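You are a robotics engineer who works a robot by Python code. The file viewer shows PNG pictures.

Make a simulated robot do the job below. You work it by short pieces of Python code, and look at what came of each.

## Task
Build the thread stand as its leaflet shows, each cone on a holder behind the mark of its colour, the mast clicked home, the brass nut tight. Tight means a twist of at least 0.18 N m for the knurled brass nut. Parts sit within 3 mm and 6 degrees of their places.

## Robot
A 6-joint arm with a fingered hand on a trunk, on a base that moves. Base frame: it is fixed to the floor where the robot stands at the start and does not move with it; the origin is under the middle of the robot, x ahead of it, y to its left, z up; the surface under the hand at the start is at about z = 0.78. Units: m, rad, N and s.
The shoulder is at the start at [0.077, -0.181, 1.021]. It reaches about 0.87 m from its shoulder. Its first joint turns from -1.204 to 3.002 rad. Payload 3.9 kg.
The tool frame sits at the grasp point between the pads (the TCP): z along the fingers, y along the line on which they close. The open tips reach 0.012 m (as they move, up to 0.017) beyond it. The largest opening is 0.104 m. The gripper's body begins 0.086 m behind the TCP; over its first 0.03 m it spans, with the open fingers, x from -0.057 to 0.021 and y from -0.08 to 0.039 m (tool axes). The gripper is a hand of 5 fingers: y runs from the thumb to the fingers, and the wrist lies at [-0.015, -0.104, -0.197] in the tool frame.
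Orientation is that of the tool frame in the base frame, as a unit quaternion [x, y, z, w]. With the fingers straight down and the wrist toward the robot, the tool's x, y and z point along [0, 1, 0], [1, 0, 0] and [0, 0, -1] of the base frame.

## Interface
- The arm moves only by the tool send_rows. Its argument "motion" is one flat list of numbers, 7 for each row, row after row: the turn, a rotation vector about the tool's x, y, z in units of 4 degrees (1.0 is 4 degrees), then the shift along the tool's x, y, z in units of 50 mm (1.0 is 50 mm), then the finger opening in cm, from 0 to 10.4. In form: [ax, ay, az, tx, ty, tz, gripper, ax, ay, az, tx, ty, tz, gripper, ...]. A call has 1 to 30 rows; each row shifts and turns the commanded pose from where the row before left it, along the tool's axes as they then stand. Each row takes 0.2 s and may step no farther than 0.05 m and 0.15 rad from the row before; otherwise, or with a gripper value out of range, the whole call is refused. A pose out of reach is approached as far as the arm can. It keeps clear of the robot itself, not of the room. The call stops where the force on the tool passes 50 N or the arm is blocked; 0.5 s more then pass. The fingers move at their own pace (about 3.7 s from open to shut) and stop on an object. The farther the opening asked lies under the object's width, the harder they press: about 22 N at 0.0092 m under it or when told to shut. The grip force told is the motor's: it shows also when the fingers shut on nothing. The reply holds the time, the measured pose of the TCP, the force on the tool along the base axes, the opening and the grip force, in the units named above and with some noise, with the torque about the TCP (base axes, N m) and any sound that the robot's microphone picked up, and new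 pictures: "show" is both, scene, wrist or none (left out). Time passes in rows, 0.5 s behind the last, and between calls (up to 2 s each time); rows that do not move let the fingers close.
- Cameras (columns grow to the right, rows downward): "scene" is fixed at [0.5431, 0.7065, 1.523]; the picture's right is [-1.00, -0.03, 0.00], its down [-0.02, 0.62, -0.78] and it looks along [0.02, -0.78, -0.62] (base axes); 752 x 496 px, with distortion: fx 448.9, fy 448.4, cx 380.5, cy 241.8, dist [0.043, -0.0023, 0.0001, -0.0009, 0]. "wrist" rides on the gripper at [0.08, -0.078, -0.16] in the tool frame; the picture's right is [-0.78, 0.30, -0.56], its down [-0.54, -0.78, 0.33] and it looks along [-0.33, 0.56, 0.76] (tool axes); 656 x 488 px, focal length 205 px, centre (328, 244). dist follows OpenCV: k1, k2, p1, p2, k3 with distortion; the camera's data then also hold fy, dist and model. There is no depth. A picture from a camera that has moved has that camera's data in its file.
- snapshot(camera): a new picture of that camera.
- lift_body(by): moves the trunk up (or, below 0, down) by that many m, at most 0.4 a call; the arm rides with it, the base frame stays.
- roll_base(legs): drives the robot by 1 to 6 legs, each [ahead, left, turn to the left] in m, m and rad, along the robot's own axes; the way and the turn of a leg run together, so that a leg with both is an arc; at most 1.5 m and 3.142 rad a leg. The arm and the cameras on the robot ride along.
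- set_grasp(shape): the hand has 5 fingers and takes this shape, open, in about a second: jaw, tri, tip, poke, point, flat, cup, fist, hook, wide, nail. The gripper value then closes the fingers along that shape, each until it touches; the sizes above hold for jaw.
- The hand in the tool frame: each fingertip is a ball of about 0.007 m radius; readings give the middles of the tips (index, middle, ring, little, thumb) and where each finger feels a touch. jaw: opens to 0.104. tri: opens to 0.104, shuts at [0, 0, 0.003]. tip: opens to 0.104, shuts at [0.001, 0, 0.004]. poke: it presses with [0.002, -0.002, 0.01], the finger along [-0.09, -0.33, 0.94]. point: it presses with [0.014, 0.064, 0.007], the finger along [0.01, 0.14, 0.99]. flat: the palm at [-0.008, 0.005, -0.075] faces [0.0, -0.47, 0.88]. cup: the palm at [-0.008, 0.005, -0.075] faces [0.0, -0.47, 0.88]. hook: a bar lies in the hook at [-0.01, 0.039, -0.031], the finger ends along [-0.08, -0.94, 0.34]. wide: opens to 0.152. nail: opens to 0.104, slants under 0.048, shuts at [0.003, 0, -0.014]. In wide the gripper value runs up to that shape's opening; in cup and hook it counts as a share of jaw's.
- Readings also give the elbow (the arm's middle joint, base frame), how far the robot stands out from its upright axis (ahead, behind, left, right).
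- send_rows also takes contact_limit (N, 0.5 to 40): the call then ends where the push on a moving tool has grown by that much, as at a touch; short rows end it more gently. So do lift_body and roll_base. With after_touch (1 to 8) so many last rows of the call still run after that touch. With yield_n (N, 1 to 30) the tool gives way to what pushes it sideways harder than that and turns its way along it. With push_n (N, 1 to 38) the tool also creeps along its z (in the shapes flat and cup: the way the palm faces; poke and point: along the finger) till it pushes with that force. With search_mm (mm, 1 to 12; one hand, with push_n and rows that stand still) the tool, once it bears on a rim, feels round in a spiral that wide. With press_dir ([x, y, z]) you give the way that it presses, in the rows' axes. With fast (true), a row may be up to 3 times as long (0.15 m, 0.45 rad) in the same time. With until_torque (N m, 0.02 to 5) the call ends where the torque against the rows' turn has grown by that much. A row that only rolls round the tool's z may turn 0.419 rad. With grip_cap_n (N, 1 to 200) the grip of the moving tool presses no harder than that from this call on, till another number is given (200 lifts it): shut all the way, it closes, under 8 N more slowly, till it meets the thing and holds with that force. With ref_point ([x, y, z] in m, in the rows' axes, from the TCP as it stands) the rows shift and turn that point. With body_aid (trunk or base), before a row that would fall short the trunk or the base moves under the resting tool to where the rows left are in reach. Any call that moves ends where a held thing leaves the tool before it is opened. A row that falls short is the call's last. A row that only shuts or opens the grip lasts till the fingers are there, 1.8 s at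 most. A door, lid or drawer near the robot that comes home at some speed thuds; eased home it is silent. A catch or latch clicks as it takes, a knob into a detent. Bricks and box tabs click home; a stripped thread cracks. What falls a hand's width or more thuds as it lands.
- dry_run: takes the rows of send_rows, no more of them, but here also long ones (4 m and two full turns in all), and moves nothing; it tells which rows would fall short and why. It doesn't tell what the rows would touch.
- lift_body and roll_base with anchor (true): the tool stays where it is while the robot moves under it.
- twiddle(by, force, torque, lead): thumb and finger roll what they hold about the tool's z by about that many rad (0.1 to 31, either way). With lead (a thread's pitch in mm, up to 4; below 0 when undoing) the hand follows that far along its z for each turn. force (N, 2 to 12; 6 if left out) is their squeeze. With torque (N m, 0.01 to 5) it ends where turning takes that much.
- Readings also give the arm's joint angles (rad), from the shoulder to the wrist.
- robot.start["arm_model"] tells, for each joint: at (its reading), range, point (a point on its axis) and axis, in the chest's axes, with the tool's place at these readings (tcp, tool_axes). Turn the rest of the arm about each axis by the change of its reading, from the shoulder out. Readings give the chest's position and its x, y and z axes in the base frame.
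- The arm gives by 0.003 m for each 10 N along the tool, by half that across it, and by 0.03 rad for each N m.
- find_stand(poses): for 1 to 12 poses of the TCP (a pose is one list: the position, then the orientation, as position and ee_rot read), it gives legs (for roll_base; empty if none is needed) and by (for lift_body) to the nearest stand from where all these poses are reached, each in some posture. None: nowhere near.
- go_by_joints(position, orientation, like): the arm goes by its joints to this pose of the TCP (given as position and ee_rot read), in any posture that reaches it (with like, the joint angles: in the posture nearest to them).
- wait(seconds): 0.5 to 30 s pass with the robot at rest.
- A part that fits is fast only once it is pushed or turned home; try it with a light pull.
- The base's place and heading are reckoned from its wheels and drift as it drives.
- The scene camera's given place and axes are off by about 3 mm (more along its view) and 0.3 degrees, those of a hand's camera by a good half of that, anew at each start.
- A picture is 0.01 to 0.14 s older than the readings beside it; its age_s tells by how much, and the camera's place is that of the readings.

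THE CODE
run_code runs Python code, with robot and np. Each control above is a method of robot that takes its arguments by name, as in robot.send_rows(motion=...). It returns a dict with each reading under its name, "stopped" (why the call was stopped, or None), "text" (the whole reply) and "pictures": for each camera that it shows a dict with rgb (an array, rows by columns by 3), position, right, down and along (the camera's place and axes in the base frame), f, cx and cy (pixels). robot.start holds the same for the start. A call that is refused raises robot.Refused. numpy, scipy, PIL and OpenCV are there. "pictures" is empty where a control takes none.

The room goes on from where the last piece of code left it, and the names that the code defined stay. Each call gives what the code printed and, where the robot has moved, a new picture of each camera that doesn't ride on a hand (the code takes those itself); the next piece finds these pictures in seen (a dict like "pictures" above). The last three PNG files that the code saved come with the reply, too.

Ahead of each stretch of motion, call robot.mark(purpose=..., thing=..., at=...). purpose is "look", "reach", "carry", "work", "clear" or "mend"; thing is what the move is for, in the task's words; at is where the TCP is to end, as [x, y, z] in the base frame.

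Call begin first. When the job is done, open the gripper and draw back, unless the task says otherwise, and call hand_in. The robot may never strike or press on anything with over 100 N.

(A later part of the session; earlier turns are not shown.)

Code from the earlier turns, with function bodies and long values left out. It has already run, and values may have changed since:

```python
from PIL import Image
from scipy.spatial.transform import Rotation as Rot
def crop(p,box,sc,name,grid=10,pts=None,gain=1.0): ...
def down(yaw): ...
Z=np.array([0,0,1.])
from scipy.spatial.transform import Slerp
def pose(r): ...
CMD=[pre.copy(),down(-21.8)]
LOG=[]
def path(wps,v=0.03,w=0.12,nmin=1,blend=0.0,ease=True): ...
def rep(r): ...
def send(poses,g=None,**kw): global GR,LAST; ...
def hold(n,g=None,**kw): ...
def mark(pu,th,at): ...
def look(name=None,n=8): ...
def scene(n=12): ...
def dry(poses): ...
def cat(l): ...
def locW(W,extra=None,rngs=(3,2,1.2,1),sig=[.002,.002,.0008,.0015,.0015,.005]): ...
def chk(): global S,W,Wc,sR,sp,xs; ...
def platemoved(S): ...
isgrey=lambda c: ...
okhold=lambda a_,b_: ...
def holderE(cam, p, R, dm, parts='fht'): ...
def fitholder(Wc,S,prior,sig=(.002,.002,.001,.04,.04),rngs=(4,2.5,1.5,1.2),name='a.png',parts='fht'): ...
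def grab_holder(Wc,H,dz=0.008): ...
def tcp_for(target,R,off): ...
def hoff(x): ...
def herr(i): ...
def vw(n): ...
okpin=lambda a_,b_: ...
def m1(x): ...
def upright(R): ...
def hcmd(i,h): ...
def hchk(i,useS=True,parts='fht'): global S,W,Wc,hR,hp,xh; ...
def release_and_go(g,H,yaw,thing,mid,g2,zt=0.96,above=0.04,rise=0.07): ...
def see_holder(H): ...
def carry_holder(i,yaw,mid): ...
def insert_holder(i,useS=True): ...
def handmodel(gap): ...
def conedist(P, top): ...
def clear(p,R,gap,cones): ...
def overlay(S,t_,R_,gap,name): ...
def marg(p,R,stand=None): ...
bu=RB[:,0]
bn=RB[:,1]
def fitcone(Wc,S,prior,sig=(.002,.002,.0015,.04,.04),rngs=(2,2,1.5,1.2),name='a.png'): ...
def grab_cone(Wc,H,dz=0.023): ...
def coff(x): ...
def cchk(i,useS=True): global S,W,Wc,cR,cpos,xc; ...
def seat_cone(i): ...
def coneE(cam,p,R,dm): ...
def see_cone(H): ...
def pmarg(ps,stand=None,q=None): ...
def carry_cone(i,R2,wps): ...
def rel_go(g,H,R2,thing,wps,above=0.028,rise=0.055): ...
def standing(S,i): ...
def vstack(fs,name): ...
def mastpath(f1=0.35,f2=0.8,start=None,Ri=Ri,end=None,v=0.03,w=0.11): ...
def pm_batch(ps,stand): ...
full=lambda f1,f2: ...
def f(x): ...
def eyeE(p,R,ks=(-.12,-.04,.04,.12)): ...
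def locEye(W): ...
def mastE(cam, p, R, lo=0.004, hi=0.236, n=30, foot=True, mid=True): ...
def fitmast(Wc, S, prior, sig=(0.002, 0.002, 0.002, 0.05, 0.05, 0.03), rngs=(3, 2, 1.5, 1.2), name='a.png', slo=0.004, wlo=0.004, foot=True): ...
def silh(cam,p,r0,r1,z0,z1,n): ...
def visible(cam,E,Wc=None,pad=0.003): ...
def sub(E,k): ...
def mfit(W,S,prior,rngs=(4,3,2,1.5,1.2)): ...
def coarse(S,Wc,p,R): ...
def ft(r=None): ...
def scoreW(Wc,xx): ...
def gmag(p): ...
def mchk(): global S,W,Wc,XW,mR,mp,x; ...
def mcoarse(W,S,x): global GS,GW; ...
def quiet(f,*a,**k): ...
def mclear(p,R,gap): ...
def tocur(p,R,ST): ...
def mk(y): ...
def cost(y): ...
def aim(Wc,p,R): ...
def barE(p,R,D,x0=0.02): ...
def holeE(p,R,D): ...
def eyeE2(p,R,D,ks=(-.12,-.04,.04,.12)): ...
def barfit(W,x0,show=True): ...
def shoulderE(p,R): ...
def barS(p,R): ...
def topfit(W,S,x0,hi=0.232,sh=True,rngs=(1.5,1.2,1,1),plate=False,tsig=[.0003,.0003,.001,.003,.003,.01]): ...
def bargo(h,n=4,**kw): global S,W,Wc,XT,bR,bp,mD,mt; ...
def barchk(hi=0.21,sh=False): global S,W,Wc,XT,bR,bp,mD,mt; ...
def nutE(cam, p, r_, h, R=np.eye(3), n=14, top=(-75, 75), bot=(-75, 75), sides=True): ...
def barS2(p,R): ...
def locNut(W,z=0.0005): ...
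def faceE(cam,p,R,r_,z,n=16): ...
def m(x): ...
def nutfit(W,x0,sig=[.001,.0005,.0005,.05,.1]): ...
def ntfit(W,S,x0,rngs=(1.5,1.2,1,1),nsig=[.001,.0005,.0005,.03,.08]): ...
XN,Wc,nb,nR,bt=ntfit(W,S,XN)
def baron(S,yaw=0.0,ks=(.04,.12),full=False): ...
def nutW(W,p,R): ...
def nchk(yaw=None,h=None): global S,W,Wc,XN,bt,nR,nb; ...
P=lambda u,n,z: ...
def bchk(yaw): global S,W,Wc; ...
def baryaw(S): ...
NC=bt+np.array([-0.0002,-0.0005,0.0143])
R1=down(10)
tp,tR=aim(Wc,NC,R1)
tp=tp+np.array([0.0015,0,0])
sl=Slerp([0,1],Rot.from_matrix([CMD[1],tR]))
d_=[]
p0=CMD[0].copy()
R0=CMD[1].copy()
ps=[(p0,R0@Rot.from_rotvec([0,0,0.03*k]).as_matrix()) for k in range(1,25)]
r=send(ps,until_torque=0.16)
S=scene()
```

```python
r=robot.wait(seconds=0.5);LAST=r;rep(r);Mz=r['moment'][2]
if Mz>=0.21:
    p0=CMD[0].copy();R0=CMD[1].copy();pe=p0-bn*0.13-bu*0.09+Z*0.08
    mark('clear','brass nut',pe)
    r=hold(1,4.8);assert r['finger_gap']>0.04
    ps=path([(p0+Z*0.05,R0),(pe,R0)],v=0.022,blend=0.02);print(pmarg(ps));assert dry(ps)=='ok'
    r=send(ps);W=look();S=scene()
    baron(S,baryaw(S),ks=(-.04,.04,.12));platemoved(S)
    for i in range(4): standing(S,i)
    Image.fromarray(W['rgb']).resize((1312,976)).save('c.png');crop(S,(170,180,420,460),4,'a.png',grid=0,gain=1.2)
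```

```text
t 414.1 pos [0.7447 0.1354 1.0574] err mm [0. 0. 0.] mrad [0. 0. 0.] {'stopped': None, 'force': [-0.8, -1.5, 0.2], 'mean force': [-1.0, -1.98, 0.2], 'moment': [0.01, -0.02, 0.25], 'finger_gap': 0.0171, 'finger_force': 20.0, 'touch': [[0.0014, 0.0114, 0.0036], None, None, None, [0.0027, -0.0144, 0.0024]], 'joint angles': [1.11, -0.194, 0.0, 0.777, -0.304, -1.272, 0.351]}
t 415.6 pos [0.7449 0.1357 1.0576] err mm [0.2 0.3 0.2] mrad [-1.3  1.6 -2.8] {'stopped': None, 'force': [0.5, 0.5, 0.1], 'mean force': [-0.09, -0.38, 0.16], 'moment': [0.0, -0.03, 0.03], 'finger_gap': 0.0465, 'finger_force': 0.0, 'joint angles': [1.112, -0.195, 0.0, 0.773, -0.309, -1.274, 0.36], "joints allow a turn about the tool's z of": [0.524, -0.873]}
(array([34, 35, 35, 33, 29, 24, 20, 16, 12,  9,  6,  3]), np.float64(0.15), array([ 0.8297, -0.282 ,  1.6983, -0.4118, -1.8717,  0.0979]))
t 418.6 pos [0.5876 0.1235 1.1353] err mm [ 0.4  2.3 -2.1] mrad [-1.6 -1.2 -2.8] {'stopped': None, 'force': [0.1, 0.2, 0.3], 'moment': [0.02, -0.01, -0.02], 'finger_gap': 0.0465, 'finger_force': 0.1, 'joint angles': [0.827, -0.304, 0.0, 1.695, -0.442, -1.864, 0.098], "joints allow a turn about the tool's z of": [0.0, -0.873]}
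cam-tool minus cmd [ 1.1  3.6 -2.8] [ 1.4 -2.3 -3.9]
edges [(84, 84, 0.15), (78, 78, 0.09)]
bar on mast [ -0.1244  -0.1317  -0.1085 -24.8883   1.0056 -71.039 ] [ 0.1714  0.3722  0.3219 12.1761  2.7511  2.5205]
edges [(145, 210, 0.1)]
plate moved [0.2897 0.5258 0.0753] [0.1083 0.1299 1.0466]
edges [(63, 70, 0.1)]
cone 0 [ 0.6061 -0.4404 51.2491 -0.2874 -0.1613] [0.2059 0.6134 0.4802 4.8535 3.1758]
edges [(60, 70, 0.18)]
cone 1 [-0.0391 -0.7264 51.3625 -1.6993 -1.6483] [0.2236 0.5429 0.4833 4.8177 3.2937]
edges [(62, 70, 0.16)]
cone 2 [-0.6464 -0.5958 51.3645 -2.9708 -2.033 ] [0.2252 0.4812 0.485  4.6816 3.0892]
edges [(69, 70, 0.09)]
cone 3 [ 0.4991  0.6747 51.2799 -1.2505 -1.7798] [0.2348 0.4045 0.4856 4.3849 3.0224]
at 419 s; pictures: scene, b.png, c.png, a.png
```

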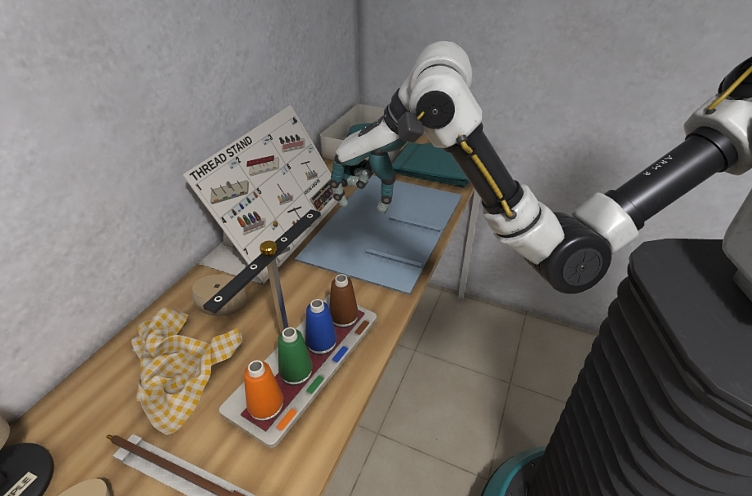

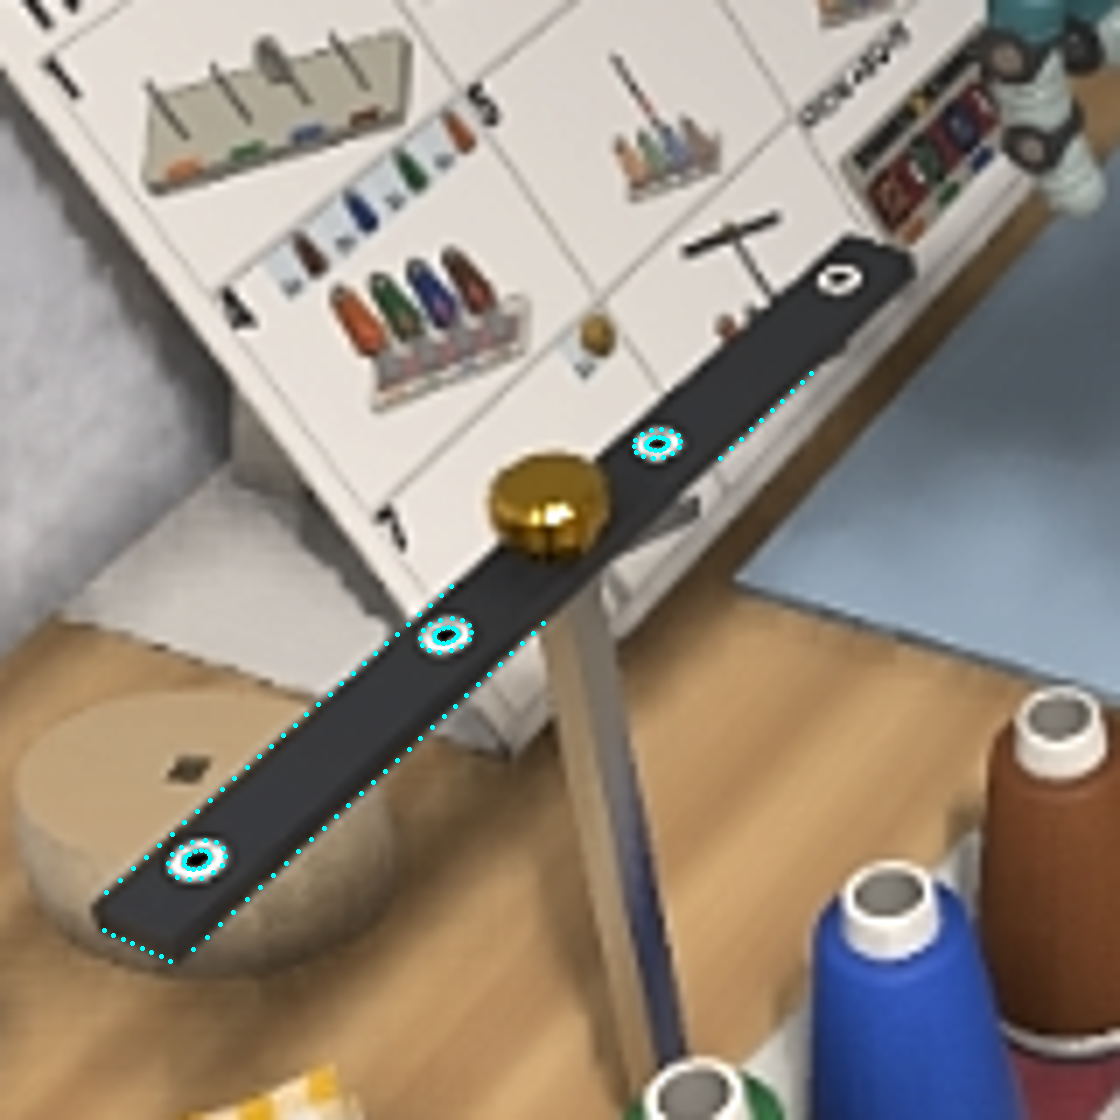

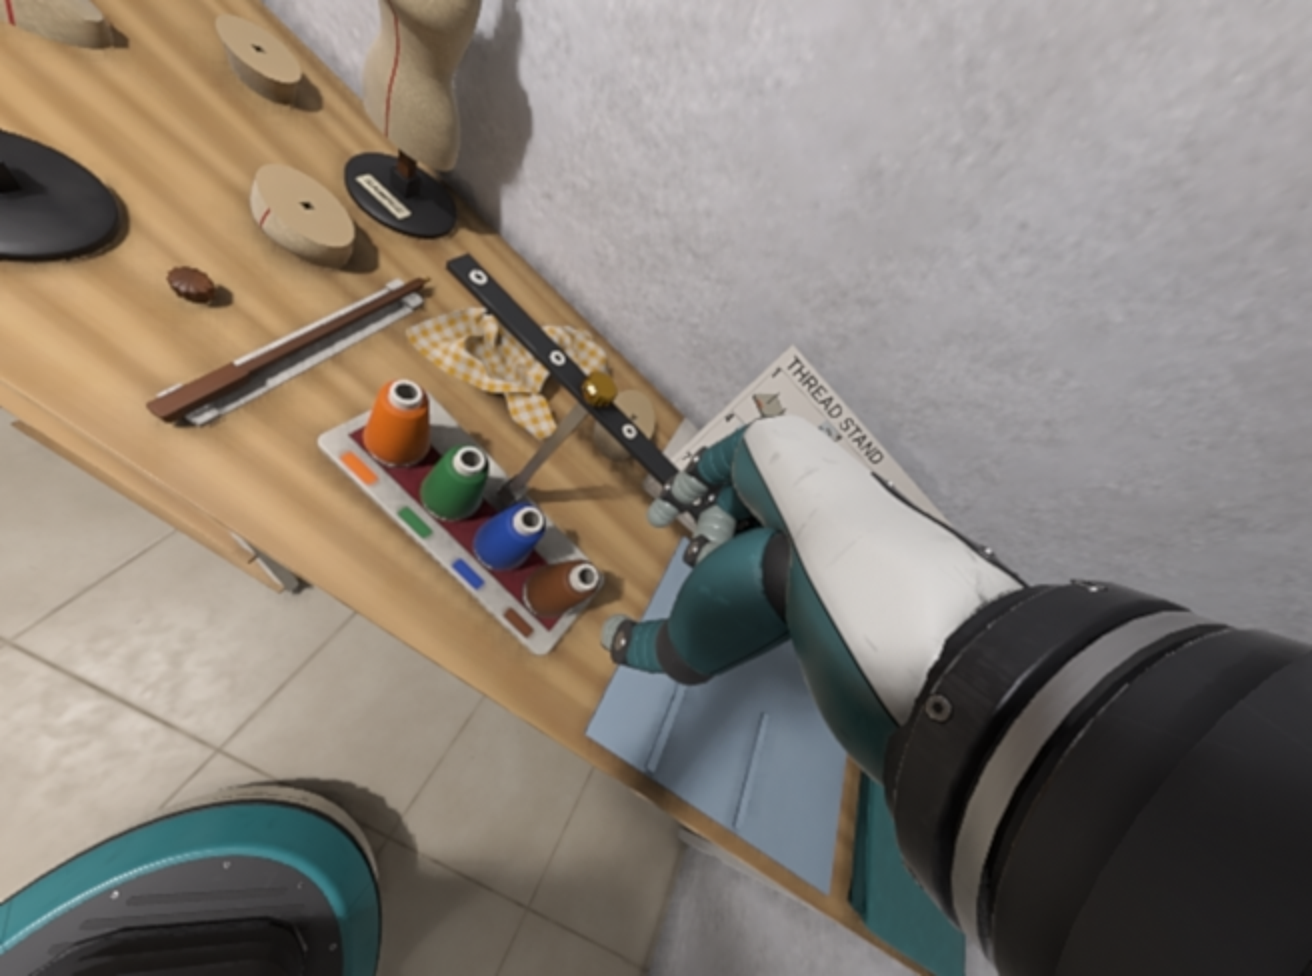

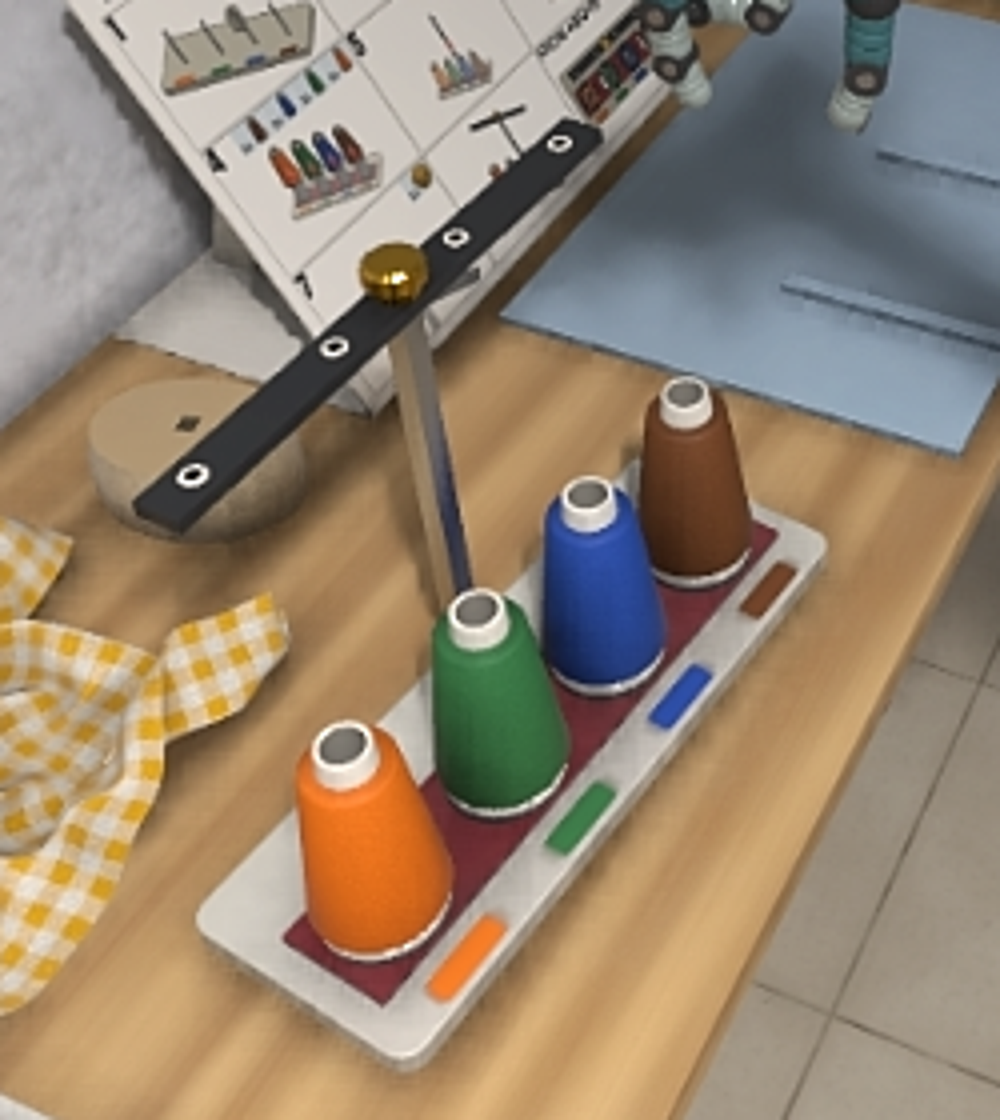

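```python
a=robot.start['pictures']['scene']['rgb'];b=scene()['rgb']
d=np.clip(np.abs(a.astype(float)*b.mean()/a.mean()-b)*3,0,255).astype(np.uint8)
Image.fromarray(np.vstack([np.hstack([a,b]),np.hstack([d,((a.astype(int)+b)//2).astype(np.uint8)])])).save('a.png')
print([(l[0]['time_s'],l[0]['heard']) for l in LOG if 'heard' in l[0]])
```

```text
[(237.7, 'snap')]
at 419 s; pictures: a.png
```

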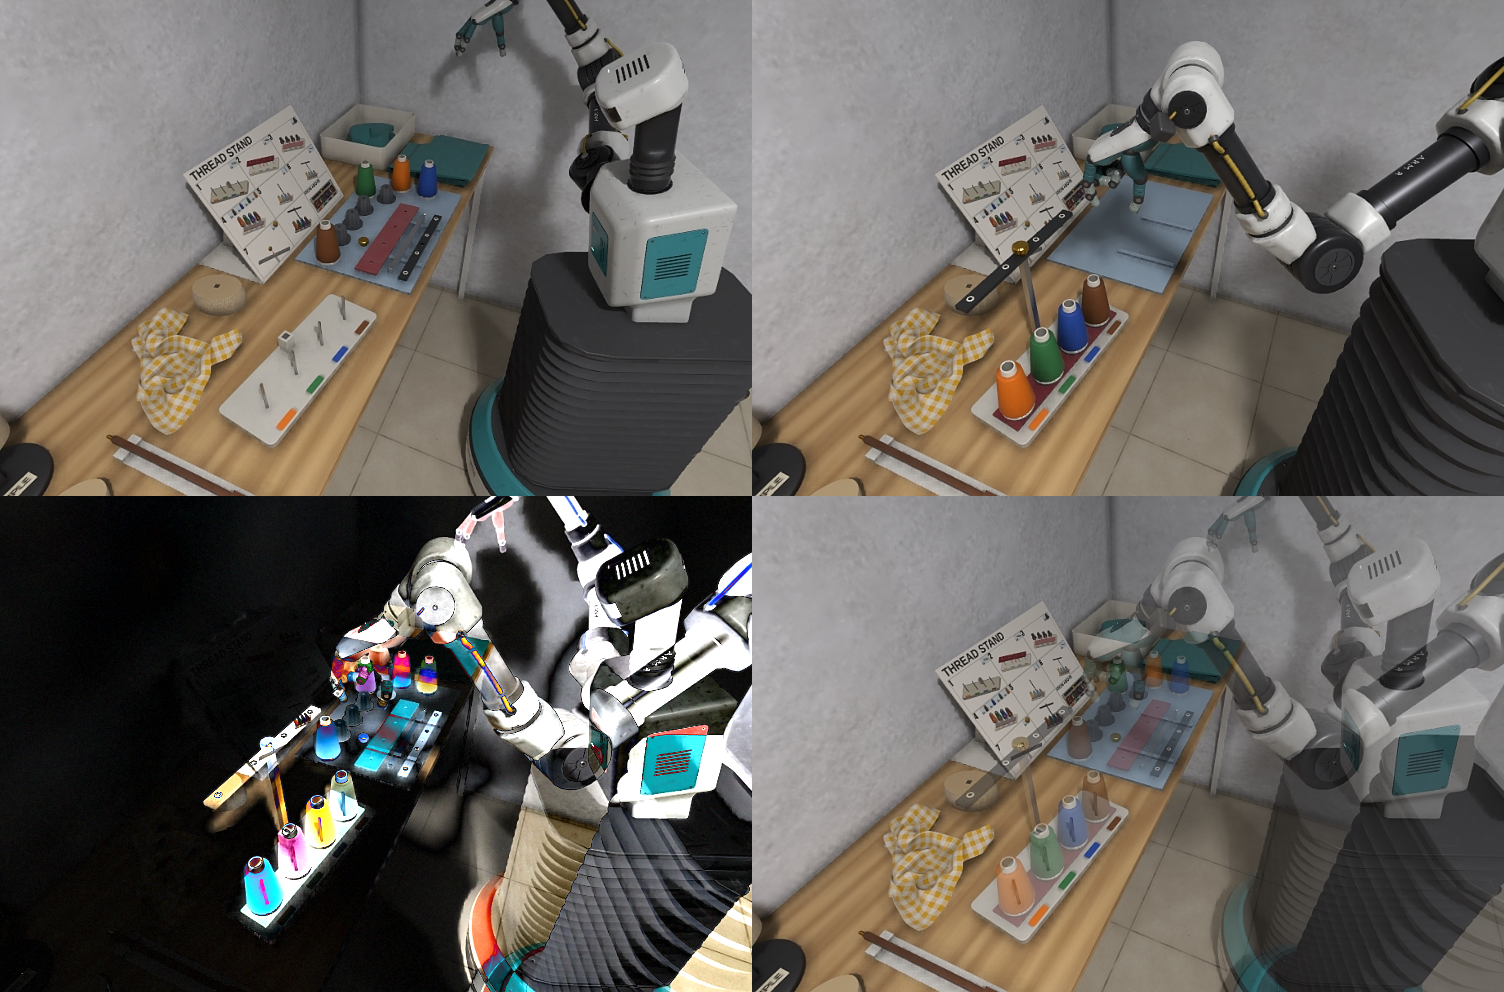

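Request:
hand_in()

```text
Handed in.
```

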